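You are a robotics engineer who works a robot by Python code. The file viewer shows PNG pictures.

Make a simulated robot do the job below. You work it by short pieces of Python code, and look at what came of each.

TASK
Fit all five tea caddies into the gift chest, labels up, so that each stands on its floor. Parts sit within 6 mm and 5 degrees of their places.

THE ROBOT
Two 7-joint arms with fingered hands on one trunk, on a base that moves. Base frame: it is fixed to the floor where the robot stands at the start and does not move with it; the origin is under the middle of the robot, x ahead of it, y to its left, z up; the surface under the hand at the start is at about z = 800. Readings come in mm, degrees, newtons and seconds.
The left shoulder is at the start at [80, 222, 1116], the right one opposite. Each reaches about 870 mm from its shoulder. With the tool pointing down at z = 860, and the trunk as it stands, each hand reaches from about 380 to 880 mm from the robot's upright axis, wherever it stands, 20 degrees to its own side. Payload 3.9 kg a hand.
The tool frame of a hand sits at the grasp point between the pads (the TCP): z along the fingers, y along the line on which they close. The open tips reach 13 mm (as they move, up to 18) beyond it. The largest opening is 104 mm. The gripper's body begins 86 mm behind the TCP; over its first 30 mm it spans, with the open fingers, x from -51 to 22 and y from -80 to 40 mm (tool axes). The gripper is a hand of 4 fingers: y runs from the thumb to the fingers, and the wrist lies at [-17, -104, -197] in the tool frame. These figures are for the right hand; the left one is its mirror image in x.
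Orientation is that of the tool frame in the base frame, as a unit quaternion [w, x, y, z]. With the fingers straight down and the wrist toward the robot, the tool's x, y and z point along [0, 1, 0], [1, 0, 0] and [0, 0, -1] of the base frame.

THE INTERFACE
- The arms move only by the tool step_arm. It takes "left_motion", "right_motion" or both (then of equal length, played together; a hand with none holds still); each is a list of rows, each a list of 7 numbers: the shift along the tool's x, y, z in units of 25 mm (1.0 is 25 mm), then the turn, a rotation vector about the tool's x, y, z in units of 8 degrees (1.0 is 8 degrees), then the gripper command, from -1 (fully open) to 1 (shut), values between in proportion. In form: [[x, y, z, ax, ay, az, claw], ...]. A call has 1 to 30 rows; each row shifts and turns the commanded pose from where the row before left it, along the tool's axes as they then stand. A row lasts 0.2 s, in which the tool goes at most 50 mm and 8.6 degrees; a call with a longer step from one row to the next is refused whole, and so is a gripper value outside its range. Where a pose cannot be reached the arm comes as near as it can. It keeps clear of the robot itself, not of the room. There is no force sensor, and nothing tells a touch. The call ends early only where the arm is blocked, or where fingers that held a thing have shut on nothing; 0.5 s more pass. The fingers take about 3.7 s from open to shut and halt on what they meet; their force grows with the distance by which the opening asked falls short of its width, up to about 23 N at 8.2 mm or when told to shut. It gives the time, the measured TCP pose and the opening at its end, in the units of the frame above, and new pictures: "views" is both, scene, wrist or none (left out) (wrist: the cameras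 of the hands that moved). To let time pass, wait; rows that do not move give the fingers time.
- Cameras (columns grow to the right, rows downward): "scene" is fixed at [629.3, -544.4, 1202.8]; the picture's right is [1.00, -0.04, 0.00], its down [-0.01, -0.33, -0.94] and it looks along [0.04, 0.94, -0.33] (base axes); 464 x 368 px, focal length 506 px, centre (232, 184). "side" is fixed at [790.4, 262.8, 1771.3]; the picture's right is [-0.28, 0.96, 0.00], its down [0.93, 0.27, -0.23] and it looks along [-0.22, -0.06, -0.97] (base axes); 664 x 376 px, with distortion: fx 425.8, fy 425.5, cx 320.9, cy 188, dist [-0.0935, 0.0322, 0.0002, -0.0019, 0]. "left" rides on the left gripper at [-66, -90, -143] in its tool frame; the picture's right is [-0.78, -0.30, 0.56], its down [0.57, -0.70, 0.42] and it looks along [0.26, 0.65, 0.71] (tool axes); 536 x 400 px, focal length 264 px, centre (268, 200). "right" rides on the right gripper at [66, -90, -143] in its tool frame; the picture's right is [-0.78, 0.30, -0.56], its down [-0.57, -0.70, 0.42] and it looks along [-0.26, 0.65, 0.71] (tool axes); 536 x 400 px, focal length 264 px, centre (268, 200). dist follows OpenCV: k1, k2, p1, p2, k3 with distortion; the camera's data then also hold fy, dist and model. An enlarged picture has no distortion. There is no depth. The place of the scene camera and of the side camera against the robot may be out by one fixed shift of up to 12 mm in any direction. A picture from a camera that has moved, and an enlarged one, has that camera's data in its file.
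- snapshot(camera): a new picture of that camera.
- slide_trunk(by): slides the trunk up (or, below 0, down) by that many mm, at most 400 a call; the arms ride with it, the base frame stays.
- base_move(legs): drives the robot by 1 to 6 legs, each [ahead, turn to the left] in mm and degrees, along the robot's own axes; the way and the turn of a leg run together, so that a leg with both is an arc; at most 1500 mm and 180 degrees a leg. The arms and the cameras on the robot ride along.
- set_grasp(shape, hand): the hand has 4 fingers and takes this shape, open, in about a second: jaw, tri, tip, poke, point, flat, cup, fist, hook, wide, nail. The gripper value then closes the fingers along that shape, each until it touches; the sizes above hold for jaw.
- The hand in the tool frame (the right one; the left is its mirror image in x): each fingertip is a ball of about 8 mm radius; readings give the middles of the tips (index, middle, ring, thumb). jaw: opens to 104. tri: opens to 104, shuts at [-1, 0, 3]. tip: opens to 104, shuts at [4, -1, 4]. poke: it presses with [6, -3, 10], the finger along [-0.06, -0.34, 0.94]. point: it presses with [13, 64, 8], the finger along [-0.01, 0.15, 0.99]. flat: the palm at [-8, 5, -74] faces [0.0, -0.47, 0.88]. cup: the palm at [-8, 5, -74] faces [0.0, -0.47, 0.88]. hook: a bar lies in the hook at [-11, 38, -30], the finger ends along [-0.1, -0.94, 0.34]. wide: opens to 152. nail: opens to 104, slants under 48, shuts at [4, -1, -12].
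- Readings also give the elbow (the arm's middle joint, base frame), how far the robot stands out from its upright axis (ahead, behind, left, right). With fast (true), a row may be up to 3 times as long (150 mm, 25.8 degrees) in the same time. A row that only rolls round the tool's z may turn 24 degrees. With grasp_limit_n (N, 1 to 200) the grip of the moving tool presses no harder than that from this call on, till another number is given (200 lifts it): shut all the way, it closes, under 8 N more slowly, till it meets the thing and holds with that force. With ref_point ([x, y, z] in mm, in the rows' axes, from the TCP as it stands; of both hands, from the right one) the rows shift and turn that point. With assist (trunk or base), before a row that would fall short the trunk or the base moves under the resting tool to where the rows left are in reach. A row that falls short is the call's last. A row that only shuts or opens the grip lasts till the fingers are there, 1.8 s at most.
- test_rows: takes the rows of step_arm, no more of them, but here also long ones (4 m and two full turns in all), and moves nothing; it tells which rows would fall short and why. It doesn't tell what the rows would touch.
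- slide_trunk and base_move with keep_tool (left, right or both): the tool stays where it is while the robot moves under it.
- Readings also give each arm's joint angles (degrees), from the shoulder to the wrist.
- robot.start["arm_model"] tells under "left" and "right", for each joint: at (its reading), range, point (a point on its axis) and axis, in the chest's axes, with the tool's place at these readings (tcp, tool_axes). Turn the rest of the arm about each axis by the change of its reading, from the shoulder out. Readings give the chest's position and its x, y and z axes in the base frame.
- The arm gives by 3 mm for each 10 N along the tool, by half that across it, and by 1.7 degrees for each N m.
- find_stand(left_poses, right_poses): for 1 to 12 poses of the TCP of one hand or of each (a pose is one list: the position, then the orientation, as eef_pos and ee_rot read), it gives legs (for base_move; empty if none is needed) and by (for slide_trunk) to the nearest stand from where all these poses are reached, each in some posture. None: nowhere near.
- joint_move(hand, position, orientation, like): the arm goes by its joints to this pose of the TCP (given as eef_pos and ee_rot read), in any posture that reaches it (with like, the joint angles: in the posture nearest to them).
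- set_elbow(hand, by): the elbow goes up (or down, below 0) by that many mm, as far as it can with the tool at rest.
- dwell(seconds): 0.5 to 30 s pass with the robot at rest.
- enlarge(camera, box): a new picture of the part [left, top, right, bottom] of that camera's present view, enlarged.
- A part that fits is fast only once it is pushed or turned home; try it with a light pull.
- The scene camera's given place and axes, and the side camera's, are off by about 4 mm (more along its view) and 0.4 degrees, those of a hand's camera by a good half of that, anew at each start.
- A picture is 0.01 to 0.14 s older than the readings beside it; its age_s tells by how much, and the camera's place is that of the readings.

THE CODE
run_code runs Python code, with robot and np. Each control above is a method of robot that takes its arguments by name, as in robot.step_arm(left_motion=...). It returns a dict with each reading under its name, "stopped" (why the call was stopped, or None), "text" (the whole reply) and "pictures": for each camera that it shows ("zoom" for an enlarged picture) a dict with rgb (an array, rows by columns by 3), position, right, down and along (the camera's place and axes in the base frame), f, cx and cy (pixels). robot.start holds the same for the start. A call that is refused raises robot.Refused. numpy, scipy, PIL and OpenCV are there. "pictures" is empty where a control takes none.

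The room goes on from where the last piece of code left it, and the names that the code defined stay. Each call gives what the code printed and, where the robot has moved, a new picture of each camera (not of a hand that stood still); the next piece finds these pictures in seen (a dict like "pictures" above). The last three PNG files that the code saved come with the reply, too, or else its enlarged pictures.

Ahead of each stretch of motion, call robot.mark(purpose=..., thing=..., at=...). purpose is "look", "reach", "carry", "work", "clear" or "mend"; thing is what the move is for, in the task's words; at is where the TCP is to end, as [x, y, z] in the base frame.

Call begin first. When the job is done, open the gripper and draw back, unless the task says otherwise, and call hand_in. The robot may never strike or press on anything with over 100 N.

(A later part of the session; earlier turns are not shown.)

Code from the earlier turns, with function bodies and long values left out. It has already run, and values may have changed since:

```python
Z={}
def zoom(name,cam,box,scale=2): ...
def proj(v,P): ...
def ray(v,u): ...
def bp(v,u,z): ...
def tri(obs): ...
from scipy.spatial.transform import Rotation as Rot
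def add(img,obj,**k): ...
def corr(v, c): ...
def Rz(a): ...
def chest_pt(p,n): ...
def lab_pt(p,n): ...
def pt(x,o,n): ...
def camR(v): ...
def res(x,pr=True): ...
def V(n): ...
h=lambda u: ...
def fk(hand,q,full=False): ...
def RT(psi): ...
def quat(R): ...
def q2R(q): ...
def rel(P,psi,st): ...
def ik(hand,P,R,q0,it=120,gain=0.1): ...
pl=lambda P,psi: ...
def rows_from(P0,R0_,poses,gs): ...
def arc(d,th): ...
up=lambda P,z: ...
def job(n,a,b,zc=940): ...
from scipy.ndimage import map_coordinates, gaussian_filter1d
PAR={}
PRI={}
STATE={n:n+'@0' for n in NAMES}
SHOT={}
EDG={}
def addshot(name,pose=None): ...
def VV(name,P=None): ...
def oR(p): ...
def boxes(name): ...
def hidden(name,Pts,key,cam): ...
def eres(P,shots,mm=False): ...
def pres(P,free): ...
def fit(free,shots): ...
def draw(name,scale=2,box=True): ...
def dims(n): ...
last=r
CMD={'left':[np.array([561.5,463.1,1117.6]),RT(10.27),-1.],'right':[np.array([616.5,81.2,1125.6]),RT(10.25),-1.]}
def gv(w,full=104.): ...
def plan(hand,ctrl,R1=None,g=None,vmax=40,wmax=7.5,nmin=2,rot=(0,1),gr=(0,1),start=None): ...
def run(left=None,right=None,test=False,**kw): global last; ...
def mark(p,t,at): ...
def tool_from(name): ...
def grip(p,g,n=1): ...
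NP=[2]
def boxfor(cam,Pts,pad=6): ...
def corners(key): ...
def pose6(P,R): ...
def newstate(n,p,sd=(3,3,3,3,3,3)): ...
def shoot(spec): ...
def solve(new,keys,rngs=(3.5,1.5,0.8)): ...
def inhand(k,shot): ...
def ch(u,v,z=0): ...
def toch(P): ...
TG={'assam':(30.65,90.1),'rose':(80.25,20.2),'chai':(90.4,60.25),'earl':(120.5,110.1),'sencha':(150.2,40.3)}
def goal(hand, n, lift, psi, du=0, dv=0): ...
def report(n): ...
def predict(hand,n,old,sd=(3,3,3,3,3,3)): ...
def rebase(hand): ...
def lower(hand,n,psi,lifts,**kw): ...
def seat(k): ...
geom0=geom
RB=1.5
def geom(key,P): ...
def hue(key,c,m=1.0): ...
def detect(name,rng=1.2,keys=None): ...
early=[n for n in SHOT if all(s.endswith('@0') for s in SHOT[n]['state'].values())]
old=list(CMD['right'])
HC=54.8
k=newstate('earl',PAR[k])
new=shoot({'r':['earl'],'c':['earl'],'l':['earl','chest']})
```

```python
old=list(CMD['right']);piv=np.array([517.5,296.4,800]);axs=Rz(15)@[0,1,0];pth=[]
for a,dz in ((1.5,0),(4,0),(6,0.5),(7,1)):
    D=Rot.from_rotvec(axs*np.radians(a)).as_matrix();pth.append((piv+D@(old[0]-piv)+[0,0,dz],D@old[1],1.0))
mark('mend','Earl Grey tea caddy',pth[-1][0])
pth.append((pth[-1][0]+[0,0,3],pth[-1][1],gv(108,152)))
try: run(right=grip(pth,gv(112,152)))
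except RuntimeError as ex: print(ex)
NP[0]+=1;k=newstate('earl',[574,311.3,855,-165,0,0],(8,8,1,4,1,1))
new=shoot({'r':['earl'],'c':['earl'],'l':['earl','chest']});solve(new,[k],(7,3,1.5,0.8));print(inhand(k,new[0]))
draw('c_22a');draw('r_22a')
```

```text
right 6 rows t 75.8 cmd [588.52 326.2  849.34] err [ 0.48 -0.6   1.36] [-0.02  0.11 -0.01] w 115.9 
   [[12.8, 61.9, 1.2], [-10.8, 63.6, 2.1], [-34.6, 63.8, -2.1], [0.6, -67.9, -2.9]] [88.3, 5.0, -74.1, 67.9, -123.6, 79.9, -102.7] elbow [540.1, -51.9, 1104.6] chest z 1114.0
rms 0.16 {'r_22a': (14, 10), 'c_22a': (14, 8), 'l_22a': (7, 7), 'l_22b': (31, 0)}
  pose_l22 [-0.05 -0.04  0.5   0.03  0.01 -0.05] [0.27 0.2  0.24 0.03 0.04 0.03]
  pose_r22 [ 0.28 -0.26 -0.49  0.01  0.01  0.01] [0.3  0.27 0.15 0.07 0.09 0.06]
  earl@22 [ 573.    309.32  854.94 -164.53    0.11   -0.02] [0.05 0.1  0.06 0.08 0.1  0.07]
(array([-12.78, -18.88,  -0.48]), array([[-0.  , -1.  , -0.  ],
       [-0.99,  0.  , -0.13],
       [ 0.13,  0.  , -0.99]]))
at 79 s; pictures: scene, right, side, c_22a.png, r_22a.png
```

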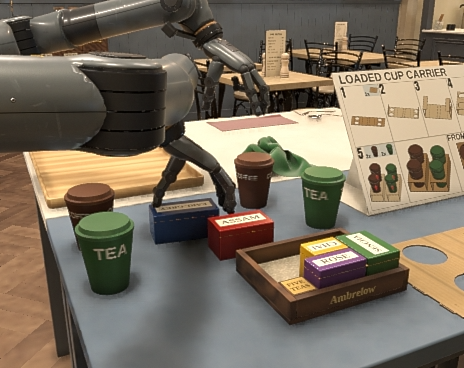

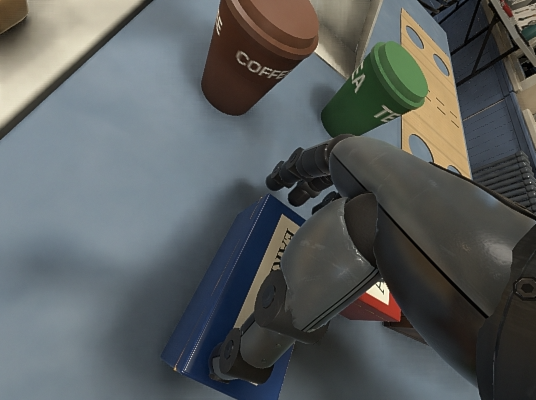

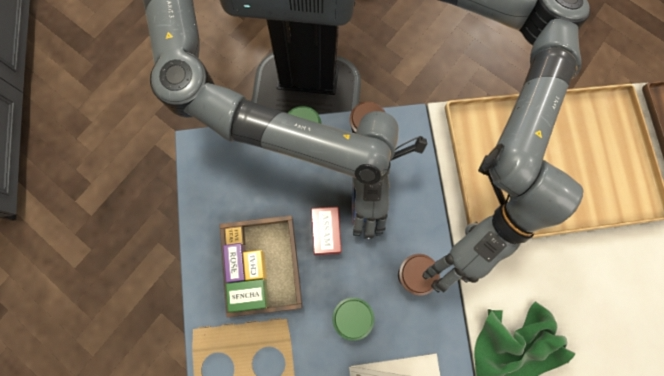

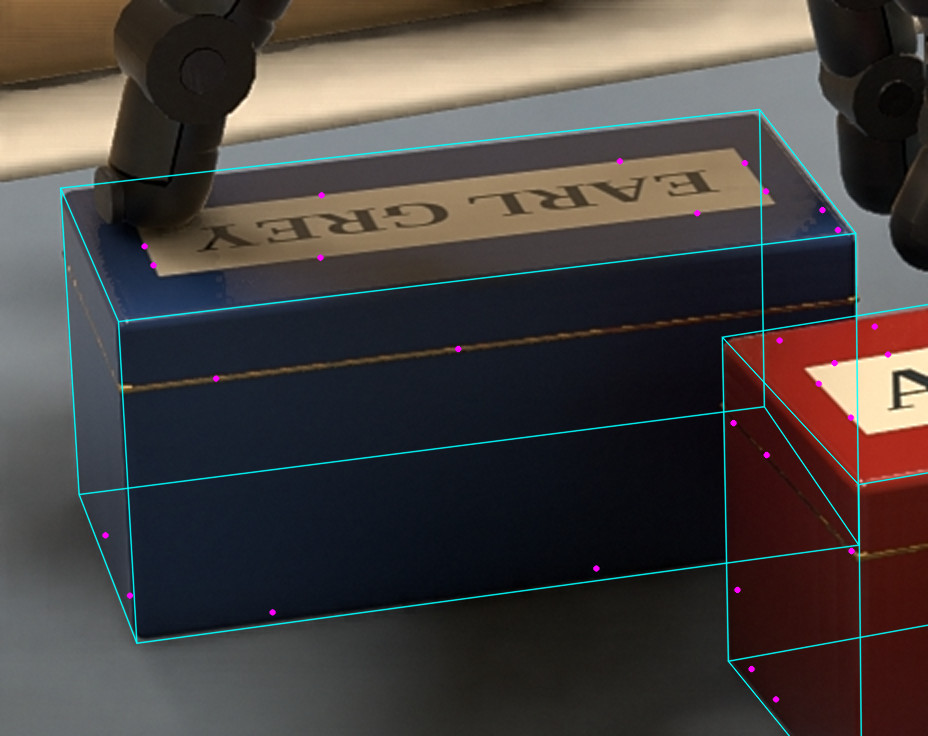

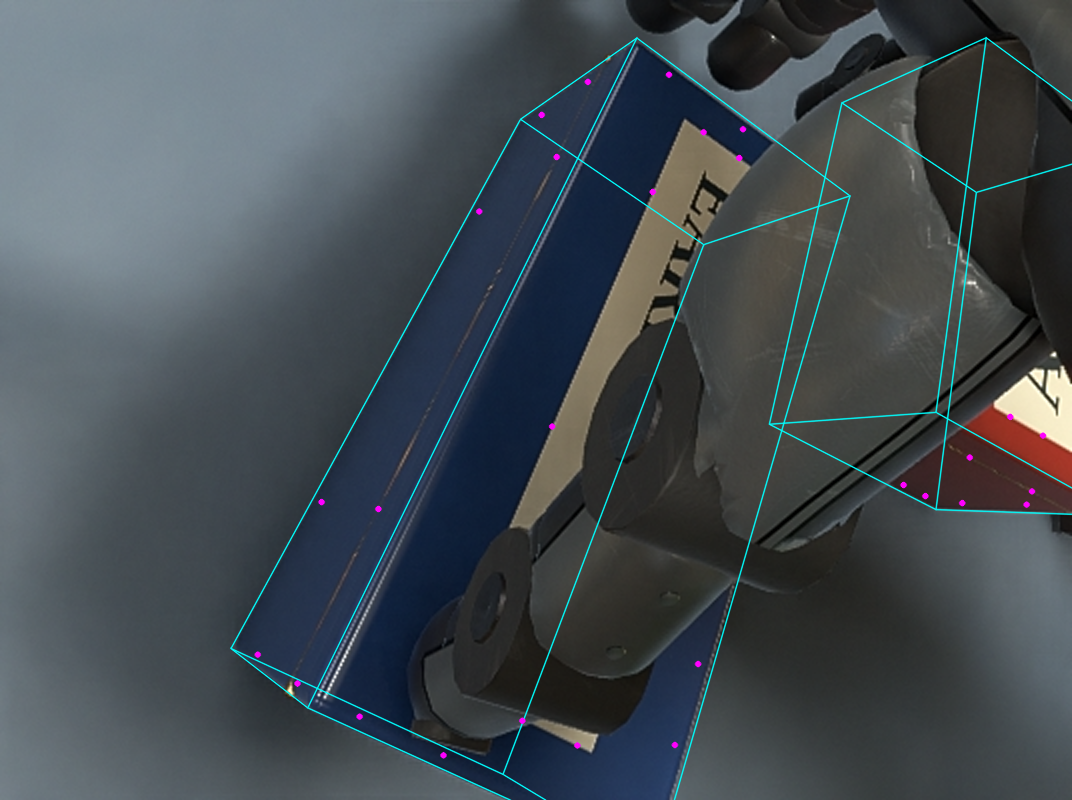

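```python
P0=CMD['right'][0];W=np.array([620,-30,1040.])
pR=plan('right',[up(P0,960),up(P0,1030),W],RT(18),vmax=40,rot=(.1,1))
e=PAR[STATE['earl']];Re=RT(-74.5);T=up(e[:3]+Re@[-24,1.5,0],845.8)
pL=plan('left',[up(T,1000),up(T,960),up(T,920),up(T,880)],Re,gv(80),vmax=32,rot=(0,.8),gr=(0,.8))
pL=pL[:-1]+[(up(T,z),Re,gv(80)) for z in (874,860,850,T[2])]
pL=[tuple(CMD['left'])]*6+pL
print(len(pR),np.array([x[0] for x in pL[6:]]))
mark('reach','Earl Grey tea caddy',T)
run(left=grip(pL,1.0),right=pR,test=True,grasp_limit_n=22)
NP[0]+=1;k=newstate('earl',e)
new=shoot({'l':['earl','assam','chest'],'c':['earl'],'r':['earl','assam','chest'],'s':['earl']});solve(new,[k]);print(inhand(k,new[0]))
draw('c_23a');draw('l_23a')
```

```text
14 [[664.59 471.93 999.97]
 [653.78 455.81 999.7 ]
 [637.56 431.62 998.68]
 [621.37 407.49 996.7 ]
 [605.26 383.45 993.34]
 [589.33 359.7  987.87]
 [573.94 336.74 978.77]
 [560.43 316.59 962.94]
 [552.45 304.69 937.96]
 [550.41 301.66 909.13]
 [550.28 301.46 889.71]
 [550.28 301.46 874.  ]
 [550.28 301.46 860.  ]
 [550.28 301.46 850.  ]
 [550.28 301.46 845.8 ]]
left 22 rows t 86.4 cmd [550.28 301.46 845.8 ] err [-0.48  1.34 -0.3 ] [ 0.26 -0.2  -0.1 ] w 50.6 
   [[-10.0, 32.9, 3.6], [10.8, 34.6, 4.5], [29.8, -7.0, -58.9], [0.1, -36.1, 3.2]] [19.8, 81.6, -24.9, 126.5, 106.3, -61.7, -46.1] elbow [212.7, 533.8, 1076.3] chest z 1113.6
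right 22 rows t 86.4 cmd [ 620.  -30. 1040.] err [ 0.2  0.1 -0.3] [-0.13 -0.19  0.14] w 112.0 
   [[13.0, 62.8, 1.1], [-10.8, 63.6, 2.1], [-34.6, 63.8, -2.1], [-0.7, -64.3, -0.8]] [72.7, 84.1, -44.7, 127.1, -98.8, 80.5, -125.1] elbow [455.5, -411.0, 1184.6] chest z 1113.6
rms 0.14 {'l_23a': (13, 12), 'l_23b': (3, 2), 'l_23c': (14, 0), 'c_23a': (16, 10), 'r_23b': (14, 1), 'r_23c': (41, 0), 's_23a': (10, 7)}
  pose_l23 [-0.48  0.59  0.16 -0.09  0.02  0.01] [0.16 0.16 0.13 0.04 0.03 0.04]
  pose_r23 [-0.65  0.4   0.29  0.01  0.03  0.02] [0.27 0.3  0.19 0.04 0.04 0.02]
  earl@23 [ 573.06  310.02  855.01 -165.17   -0.01    0.04] [0.04 0.06 0.05 0.06 0.08 0.05]
(array([ 24.68,  -0.89, -10.79]), array([[-1.  , -0.01,  0.01],
       [-0.01,  1.  , -0.  ],
       [-0.01, -0.  , -1.  ]]))
at 86 s; pictures: scene, right, left, side, c_23a.png, l_23a.png
```

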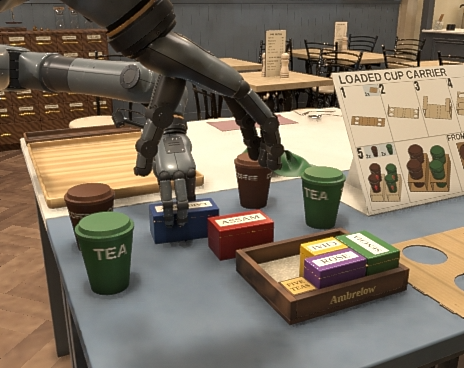

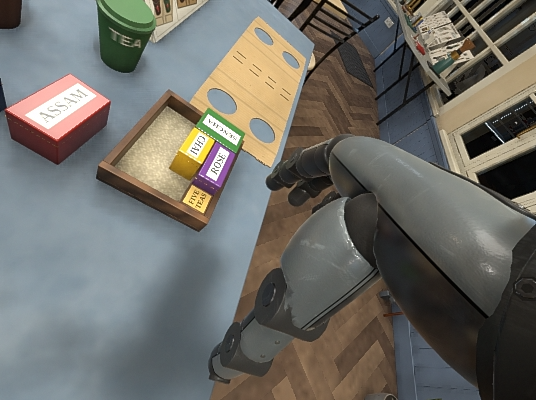

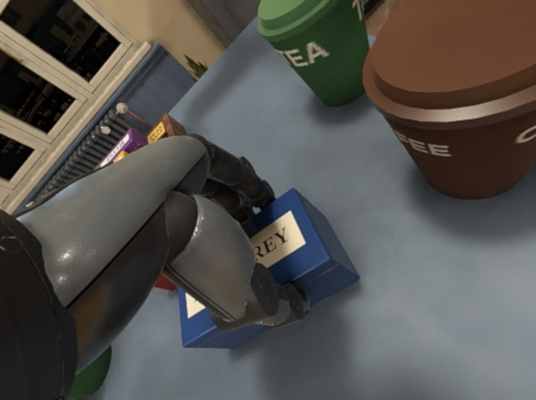

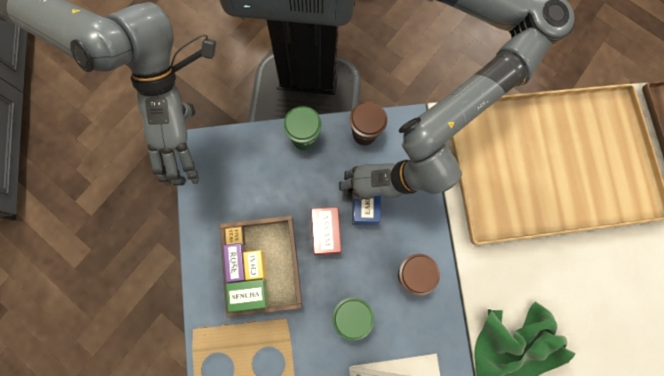

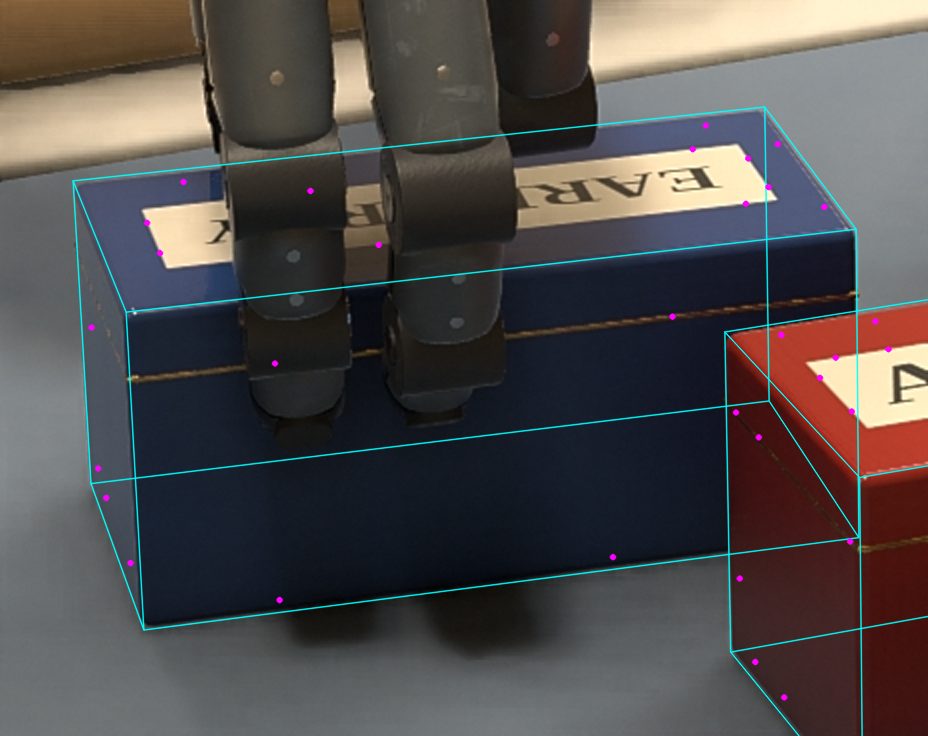

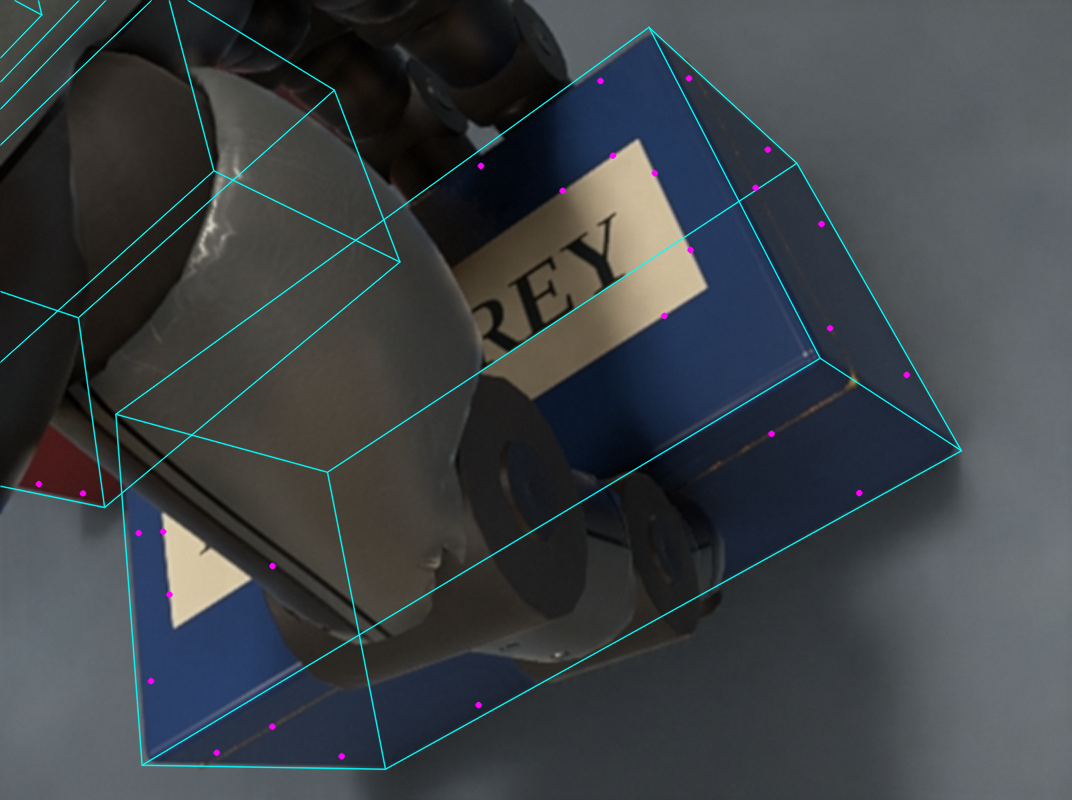

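```python
TG['earl']=(61.3,110.0)
old=list(CMD['left']);mark('carry','Earl Grey tea caddy',goal('left','earl',0,-66.5)[0])
run(left=[(old[0]+[0,0,d],old[1],1.0) for d in (3,9,15)])
k=predict('left','earl',old)
new=shoot({'l':['earl'],'c':['earl']});solve(new,[k]);print(inhand(k,new[0]))
draw('c_24a')
```

```text
left 3 rows t 87.4 cmd [550.28 301.46 860.8 ] err [-0.88  0.24 -1.  ] [ 0.24 -0.08 -0.1 ] w 49.2 
   [[-10.0, 32.9, 3.6], [10.8, 34.6, 4.5], [30.9, -3.3, -65.3], [0.1, -36.1, 3.2]] [20.3, 82.7, -23.2, 127.2, 108.1, -62.6, -45.2] elbow [210.0, 535.4, 1084.2] chest z 1113.6
rms 0.09 {'l_24a': (13, 12), 'c_24a': (15, 10)}
  pose_l24 [-0.08 -0.   -0.18 -0.11 -0.06 -0.05] [0.29 0.42 0.2  0.08 0.08 0.09]
  earl@24 [ 572.65  308.84  868.51 -165.18   -0.26    2.09] [0.05 0.23 0.1  0.1  0.1  0.06]
(array([25.12, -0.69, -9.78]), array([[-1.  , -0.01,  0.04],
       [-0.01,  1.  ,  0.  ],
       [-0.04,  0.  , -1.  ]]))
at 87 s; pictures: scene, left, side, c_24a.png
```

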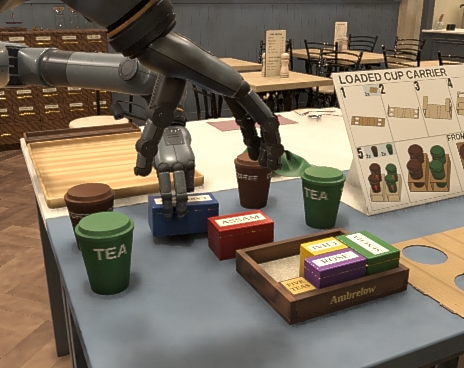

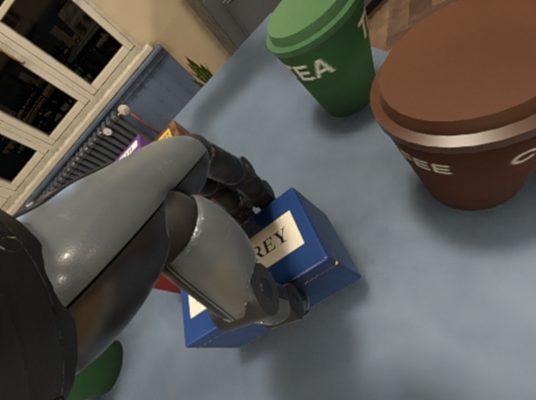

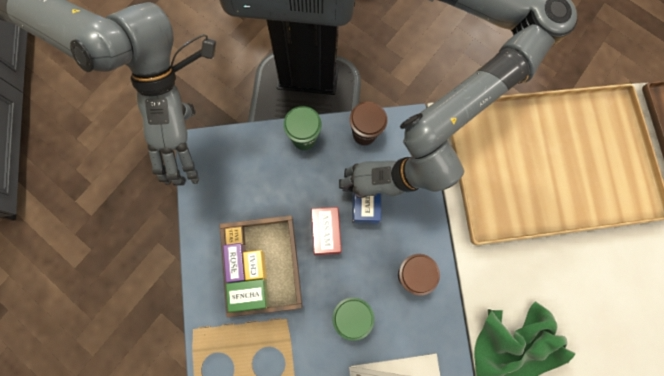

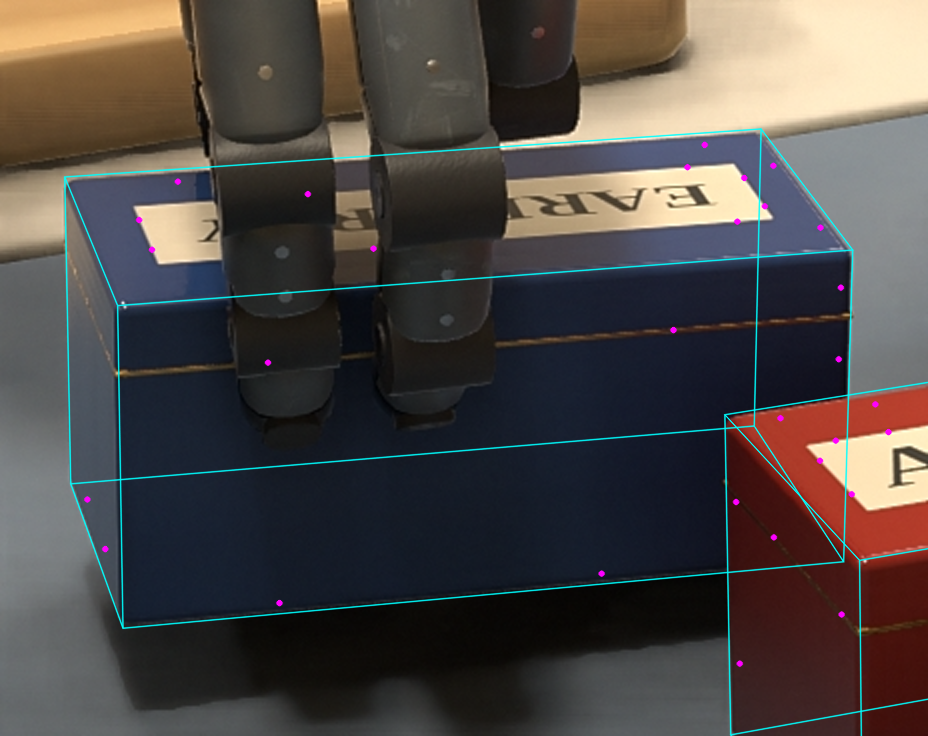

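```python
old=list(CMD['left']);P,R=goal('left','earl',35,-66.5,du=0,dv=3);P0=old[0]
pth=plan('left',[up(P0,935),up(P0,955),up(P,960),up(P,950),up(P,935),P],R,vmax=26,rot=(.05,.7))
print(np.array([toch(x[0]) for x in pth]))
run(left=pth,test=True)
k=predict('left','earl',old)
SP={'l':['earl','chest','assam'],'r':['earl','chest','assam'],'c':['earl','chest'],'s':['chest']}
new=shoot(SP);solve(new,[k]);report('earl')
print(inhand(k,new[0]))
for n in ['l_25a','c_25a','r_25a']: draw(n)
```

```text
[[-56.04 321.69 869.01]
 [-55.67 320.86 885.41]
 [-52.49 313.77 908.57]
 [-45.18 297.45 925.22]
 [-36.01 276.97 935.27]
 [-26.28 255.24 941.58]
 [-16.34 233.06 945.63]
 [ -6.32 210.68 948.08]
 [  3.74 188.22 949.15]
 [ 13.81 165.74 948.72]
 [ 23.82 143.39 946.07]
 [ 33.3  122.24 938.16]
 [ 37.87 112.02 917.29]
 [ 38.08 111.55 900.87]
 [ 38.08 111.55 892.66]]
left 15 rows t 90.8 cmd [720.35 146.19 892.66] err [-1.35 -0.09  0.64] [-0.23 -0.12 -0.15] w 49.6 
   [[-10.0, 32.9, 3.6], [10.8, 34.6, 4.5], [30.9, -3.3, -65.3], [-1.7, -36.0, 3.0]] [55.8, 47.0, -47.6, 103.2, 83.1, -66.0, -18.8] elbow [394.7, 438.4, 1032.8] chest z 1113.7
rms 0.16 {'l_25a': (16, 12), 'l_25b': (25, 12), 'l_25c': (9, 6), 'r_25a': (28, 7), 'r_25b': (37, 7), 'r_25c': (15, 5), 'c_25a': (20, 9), 'c_25b': (44, 9), 's_25a': (33, 5)}
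  pose_l25 [ 0.57 -0.65 -0.31 -0.12 -0.04  0.06] [0.13 0.18 0.08 0.04 0.03 0.03]
  pose_r25 [-1.17  0.03 -0.09 -0.03  0.11  0.  ] [0.21 0.22 0.14 0.03 0.03 0.02]
  earl@25 [ 739.75  156.06  902.83 -155.8    -0.43    0.05] [0.04 0.05 0.04 0.04 0.06 0.04]
earl top off [-1.49  2.88] bottom off [-1.7   2.52] lift 36.61 yaw 0.73 tilt uv [-0.37  0.22] 
   bottom u [  0.19   0.93 118.28 119.02] v [ 82.68  84.17 140.87 142.37]
(array([24.6 , -1.21, -9.83]), array([[-1.  ,  0.  ,  0.04],
       [ 0.  ,  1.  ,  0.  ],
       [-0.04,  0.  , -1.  ]]))
at 91 s; pictures: scene, left, side, l_25a.png, c_25a.png, r_25a.png
```

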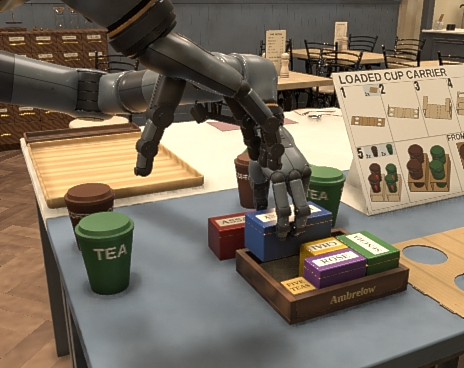

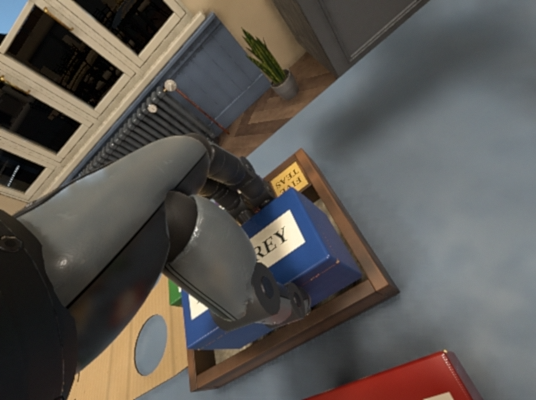

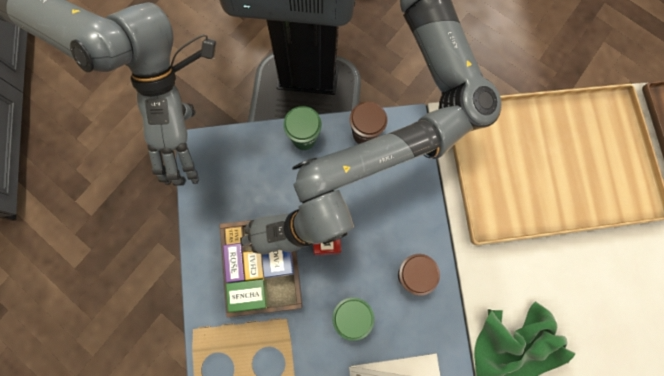

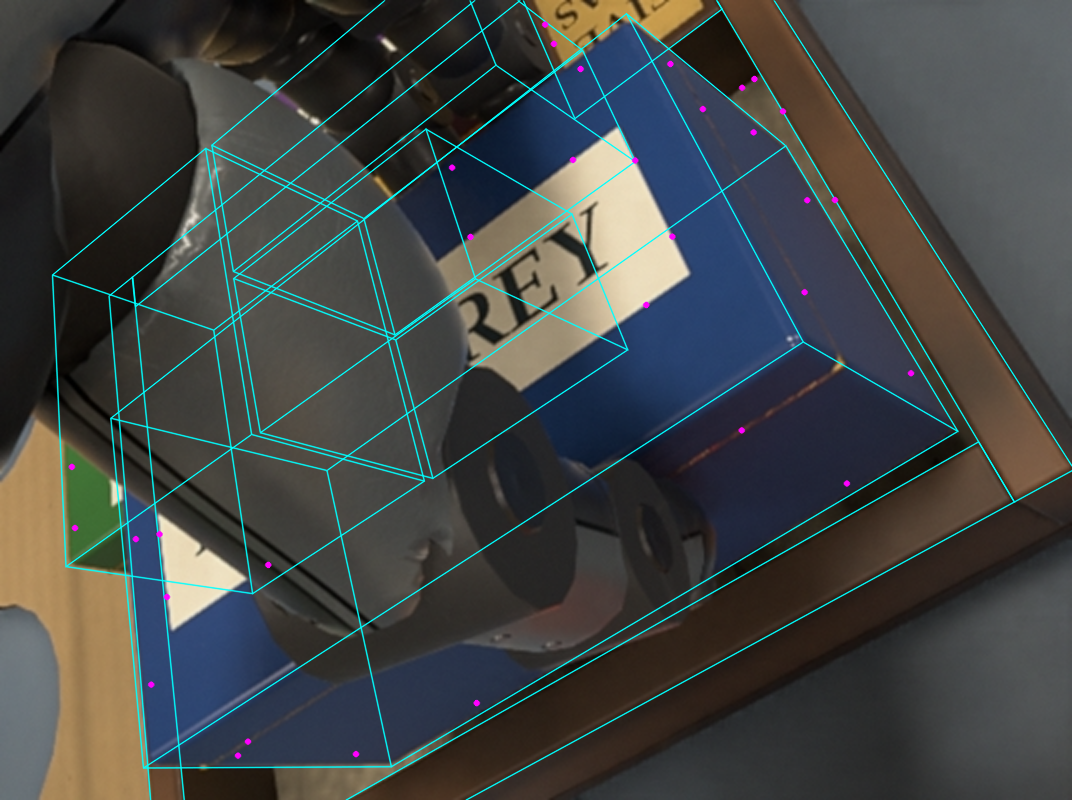

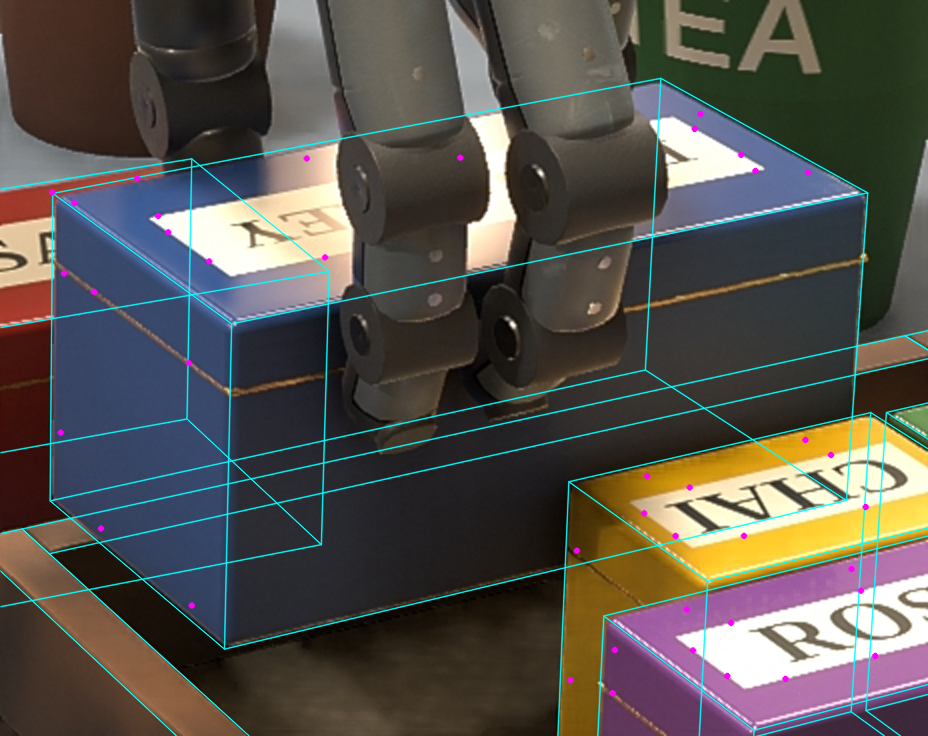

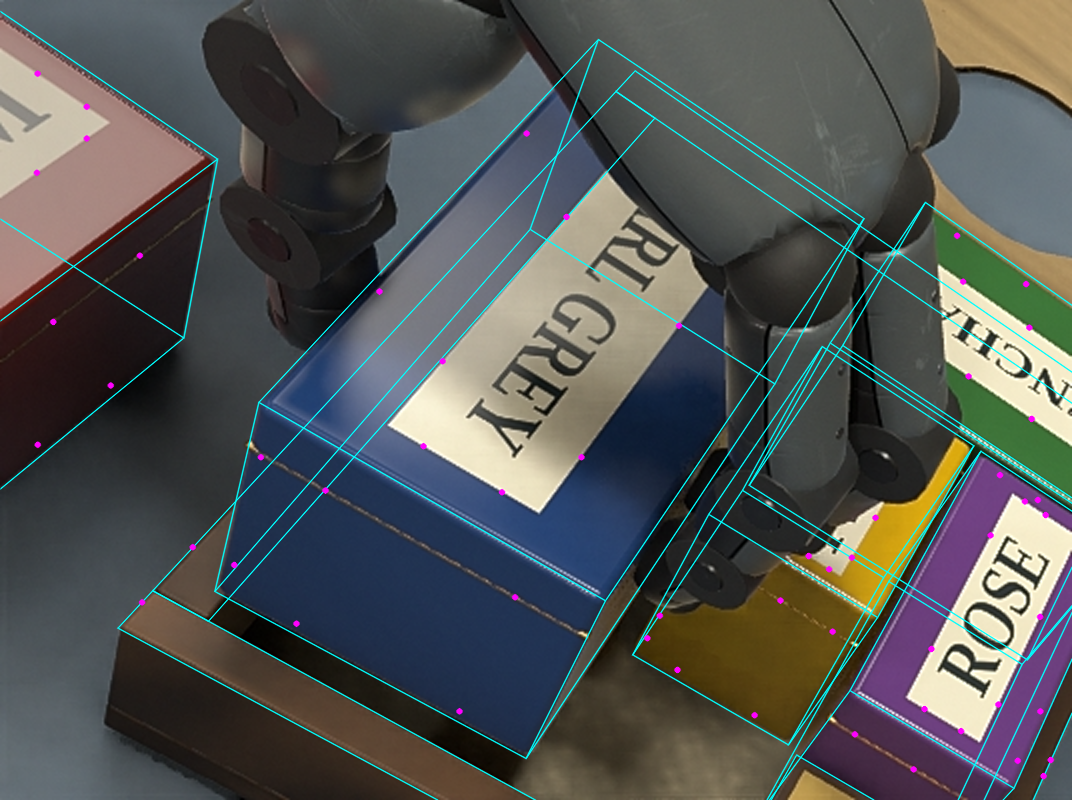

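```python
vc,vr=VV('c_25a'),VV('r_25a')
for nm,a,b in [('iDIP',(358,338),(708,572)),('iPIP',(361,188),(765,517)),('mPIP',(529,174),(877,467)),('tIP',(148,100),(268,238))]:
    Pp,e_=tri([(vc,h(a)),(vr,h(b))]);print(nm,toch(Pp),e_)
def at_v(v,u,vv):
    o,d=ray(v,h(u));o2=toch(o);d2=d@Rz(PAR['chest'][2]);return o2+d2*(vv-o2[1])/d2[1]
for vv in (62,58,54,50,46): print(vv,at_v(vc,(506,338),vv),at_v(vc,(626,335),vv))
print(toch(tool_from('l_25a')[0]))
```

```text
iDIP [ 17.45  72.2  902.62] [np.float64(0.6898992892092927), np.float64(0.689899289209733)]
iPIP [ 14.11  68.5  928.33] [np.float64(0.25745898498581066), np.float64(0.2574589849860134)]
mPIP [ 35.98  57.58 930.44] [np.float64(0.596813867190704), np.float64(0.5968138671907077)]
tIP [ 24.61 154.7  909.95] [np.float64(0.2999521356343216), np.float64(0.29995213563454765)]
62 [ 36.56  62.   902.55] [ 58.19  62.   898.81]
58 [ 33.95  58.   904.69] [ 55.42  58.   900.98]
54 [ 31.34  54.   906.83] [ 52.65  54.   903.15]
50 [ 28.73  50.   908.97] [ 49.88  50.   905.32]
46 [ 26.12  46.   911.12] [ 47.11  46.   907.49]
[ 35.61 111.32 892.11]
at 91 s; pictures: none, as the robot has not moved
```

```python
TG['earl']=(62.8,110.0)
k=lower('left','earl',-66.5,[34,31,30])
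new=shoot(SP);solve(new,[k]);report('earl');print(inhand(k,new[0]))
C=toch(corners(k))[4:]
if C[:,1].min()>79.9 and C[:,1].max()<140.0 and C[:,0].min()>1:
    old=list(CMD['left']);l0=PAR[k][2]-HC-PAR['chest'][7]
    run(left=[(old[0]+[0,0,l-l0],old[1],1.0) for l in (27.5,23,16,9,5,3)]);k=predict('left','earl',old)
    new=shoot(SP);solve(new,[k]);report('earl');print(inhand(k,new[0]))
for n in new:
    if n[0] in 'rc' and n[-1]=='a': draw(n)
```

```text
left 3 rows t 91.8 cmd [724.12 145.06 885.96] err [-1.32 -1.66 -0.26] [ 0.08 -0.15 -0.22] w 49.6 
   [[-10.0, 32.9, 3.6], [10.8, 34.6, 4.5], [30.9, -3.3, -65.3], [-1.7, -36.0, 3.0]] [56.2, 46.0, -48.5, 101.7, 82.6, -66.0, -20.2] elbow [398.5, 435.6, 1031.8] chest z 1113.7
rms 0.15 {'l_26a': (17, 11), 'l_26b': (25, 12), 'l_26c': (8, 5), 'r_26a': (28, 7), 'r_26b': (35, 7), 'r_26c': (14, 4), 'c_26a': (25, 10), 'c_26b': (44, 10), 's_26a': (33, 5)}
  pose_l26 [ 0.66  0.84  0.24 -0.09 -0.11  0.12] [0.14 0.18 0.08 0.04 0.03 0.03]
  pose_r26 [-1.13 -0.08 -0.03 -0.05  0.1  -0.  ] [0.22 0.23 0.14 0.03 0.03 0.02]
  earl@26 [ 744.15  154.25  895.68 -156.66    0.25   -0.15] [0.04 0.04 0.04 0.04 0.06 0.04]
earl top off [ 0.33 -0.53] bottom off [ 0.56 -0.37] lift 29.46 yaw -0.14 tilt uv [ 0.17 -0.24] 
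   bottom u [  4.24   4.38 122.34 122.47] v [ 80.39  80.67 138.59 138.87]
(array([24.61, -1.18, -9.77]), array([[-1.  ,  0.  ,  0.04],
       [ 0.  ,  1.  ,  0.  ],
       [-0.04,  0.  , -1.  ]]))
left 6 rows t 93.2 cmd [724.12 145.06 859.5 ] err [ 0.28 -0.46 -1.3 ] [ 0.08 -0.15 -0.22] w 49.2 
   [[-10.0, 32.9, 3.6], [10.8, 34.6, 4.5], [30.9, -3.3, -65.3], [0.1, -35.4, 3.0]] [54.2, 45.1, -49.8, 100.6, 80.9, -63.9, -21.6] elbow [395.3, 433.9, 1023.8] chest z 1113.7
rms 0.14 {'l_27a': (14, 10), 'l_27b': (23, 10), 'l_27c': (8, 5), 'r_27a': (27, 6), 'r_27b': (36, 5), 'r_27c': (15, 5), 'c_27a': (25, 8), 'c_27b': (42, 8), 's_27a': (31, 3)}
  pose_l27 [-1.18  0.07  0.02 -0.05  0.11 -0.  ] [0.18 0.17 0.08 0.04 0.05 0.02]
  pose_r27 [-0.93 -0.11  0.05 -0.04  0.07 -0.01] [0.23 0.26 0.16 0.03 0.03 0.02]
  earl@27 [ 744.99  154.96  868.97 -156.98    0.3    -0.22] [0.04 0.04 0.04 0.04 0.09 0.05]
earl top off [ 1.38 -0.22] bottom off [ 1.68 -0.04] lift 2.75 yaw -0.46 tilt uv [ 0.19 -0.32] 
   bottom u [  5.2    5.67 123.3  123.76] v [ 80.39  81.33 138.59 139.53]
(array([24.85, -0.93, -9.79]), array([[-1.  , -0.  ,  0.04],
       [-0.  ,  1.  , -0.  ],
       [-0.04, -0.  , -1.  ]]))
at 93 s; pictures: scene, left, side, r_27a.png, c_27a.png
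```

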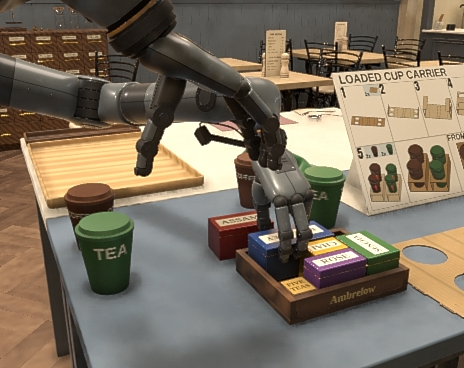

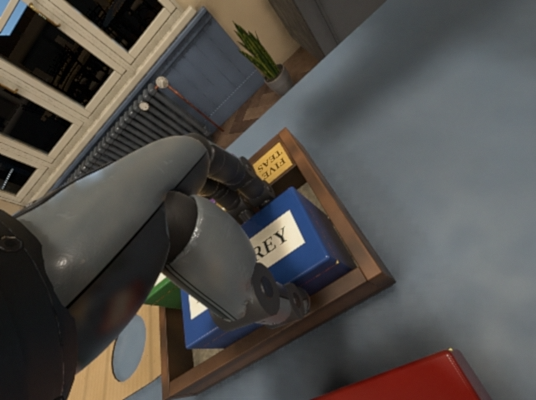

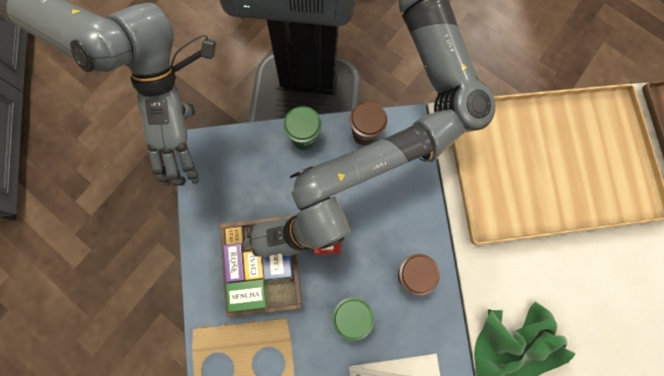

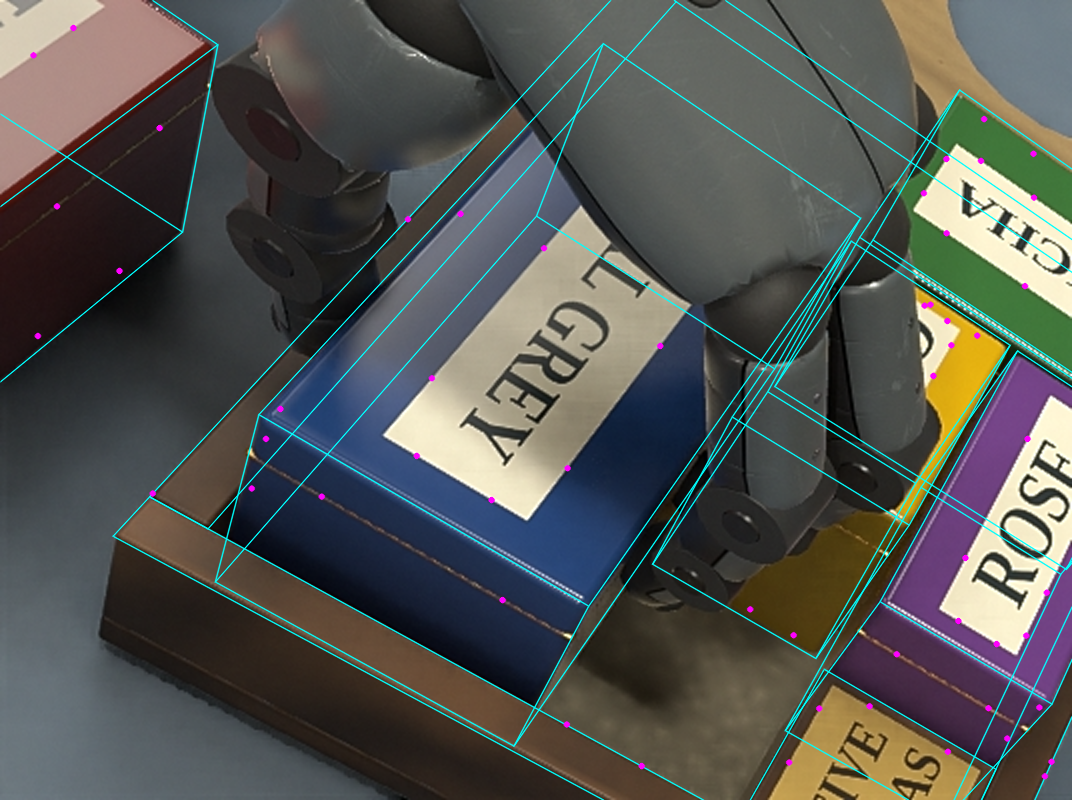

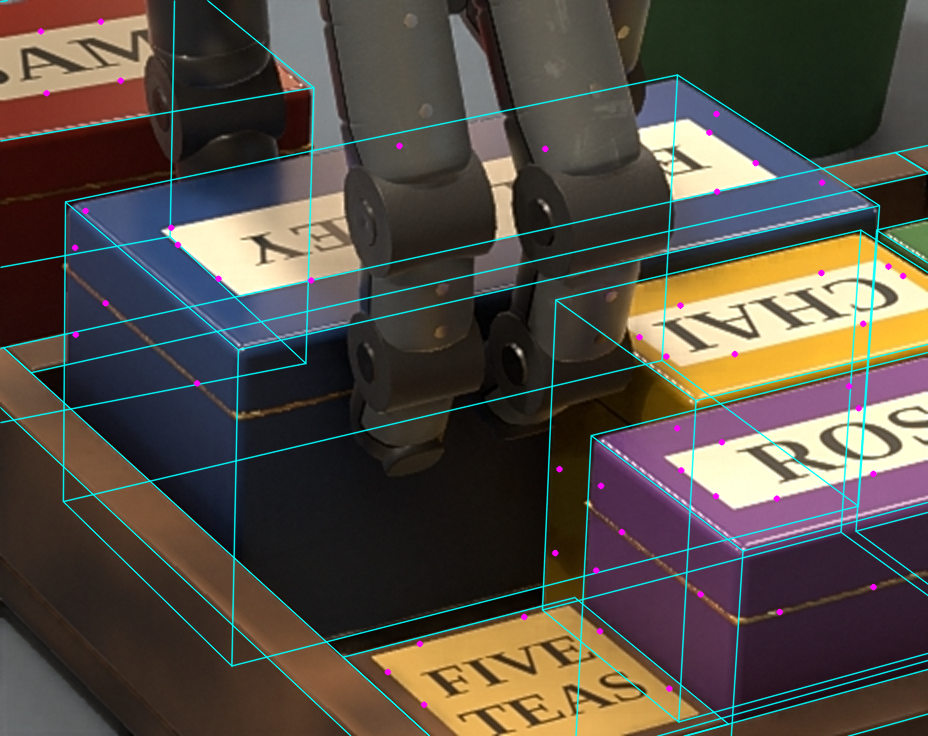

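```python
old=list(CMD['left']);P,R=goal('left','earl',-0.2,-66.5,du=1.2)
run(left=[(P,R,1.0),(P,R,1.0),(P,R,gv(70))])
k=predict('left','earl',old);seat(k)
new=shoot(SP);solve(new,[k]);report('earl');print(inhand(k,new[0]))
def sim(hand,pth):
    q=last[hand+'_joint angles'];A=np.array(last['chest axes']);o=np.array(last['chest position']);out=[]
    for P,R,g in pth:
        q,e,m=ik(hand,A@(P-o),A@R,q,25);out.append('%d'%m+('!%d'%e if e>2 else ''))
    print(*out,q.round(),'elbow',(fk(hand,q,True)[2][3]@A+o).round())
for psi in (23.5,0,-15):
    Rp=RT(psi);kn=Rp@[11,66,0];S0=ch(-12,110,857)-kn;P0=CMD['left'][0]
    p1=plan('left',[up(P0,905),up(P0,915),up(S0,915),up(S0,900),S0],Rp,-1,vmax=25,rot=(.15,.85),gr=(.15,.8))
    p2=plan('left',[S0+Rz(23.5)@[65,0,0]],vmax=12,start=p1[-1])
    print(psi,len(p1),len(p2));sim('left',p1+p2)
    try: run(left=p1+p2,test='only')
    except Exception as ex: print(ex)
```

```text
left 3 rows t 95.0 cmd [723.92 144.98 856.68] err [-1.42 -2.08 -0.98] [ 0.21 -0.17 -0.09] w 71.7 
   [[-11.5, 41.8, 3.8], [10.6, 43.6, 4.4], [29.3, -7.3, -54.5], [0.1, -43.7, 3.5]] [53.8, 45.1, -49.8, 100.7, 80.7, -63.5, -21.1] elbow [393.4, 437.0, 1019.4] chest z 1113.7
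rms 0.15 {'l_28a': (13, 10), 'l_28b': (23, 10), 'l_28c': (10, 7), 'r_28a': (27, 6), 'r_28b': (36, 5), 'r_28c': (15, 5), 'c_28a': (29, 8), 'c_28b': (43, 8), 's_28a': (33, 4)}
  pose_l28 [ 0.63  0.6  -0.18 -0.01 -0.07 -0.05] [0.18 0.17 0.08 0.04 0.05 0.03]
  pose_r28 [-1.02  0.2   0.09 -0.01  0.08  0.01] [0.23 0.26 0.16 0.03 0.03 0.02]
  earl@28 [ 744.11  155.23  866.16 -156.65    0.06   -0.04] [0.04 0.04 0.04 0.04 0.08 0.05]
earl top off [0.68 0.38] bottom off [0.74 0.41] lift -0.06 yaw -0.13 tilt uv [ 0.04 -0.06] 
   bottom u [  4.42   4.55 122.52 122.65] v [ 81.18  81.44 139.38 139.64]
(array([24.98, -1.12, -9.54]), array([[-1.  , -0.01,  0.04],
       [-0.01,  1.  ,  0.  ],
       [-0.04,  0.  , -1.  ]]))
23.5 20 8
43 43 42 40 35 31 27 23 21 18 16 15 14 13 13 14 14 14 14 15 15 16 18 19 21 22 24 24 [ 86.  46. -94. 119.  47. -82. 114.] elbow [ 446.  402. 1145.]
every row is in reach
left fingertips at the last pose, as now bent (base frame): [[720.0, 121.0, 852.0], [712.0, 142.0, 852.0], [659.0, 139.0, 911.0], [637.0, 97.0, 853.0]]
0 15 8
43 42 41 36 30 25 20 16 13 10 8 8 8 8 9 9 10 12 13 15 17 18 18 [ 64.  55. -77. 125.  37. -73.  81.] elbow [ 390.  460. 1075.]
every row is in reach
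left fingertips at the last pose, as now bent (base frame): [[709.0, 129.0, 852.0], [710.0, 151.0, 852.0], [660.0, 170.0, 911.0], [623.0, 140.0, 853.0]]
-15 12 8
43 42 38 32 25 19 14 10 7 6 7 8 8 9 11 13 14 16 18 18 [ 54.  58. -66. 125.  41. -65.  58.] elbow [ 357.  478. 1048.]
every row is in reach
left fingertips at the last pose, as now bent (base frame): [[705.0, 136.0, 852.0], [712.0, 157.0, 852.0], [668.0, 188.0, 911.0], [625.0, 169.0, 853.0]]
at 95 s; pictures: scene, left, side, 408_zoom.png, 409_zoom.png, 411_zoom.png
```

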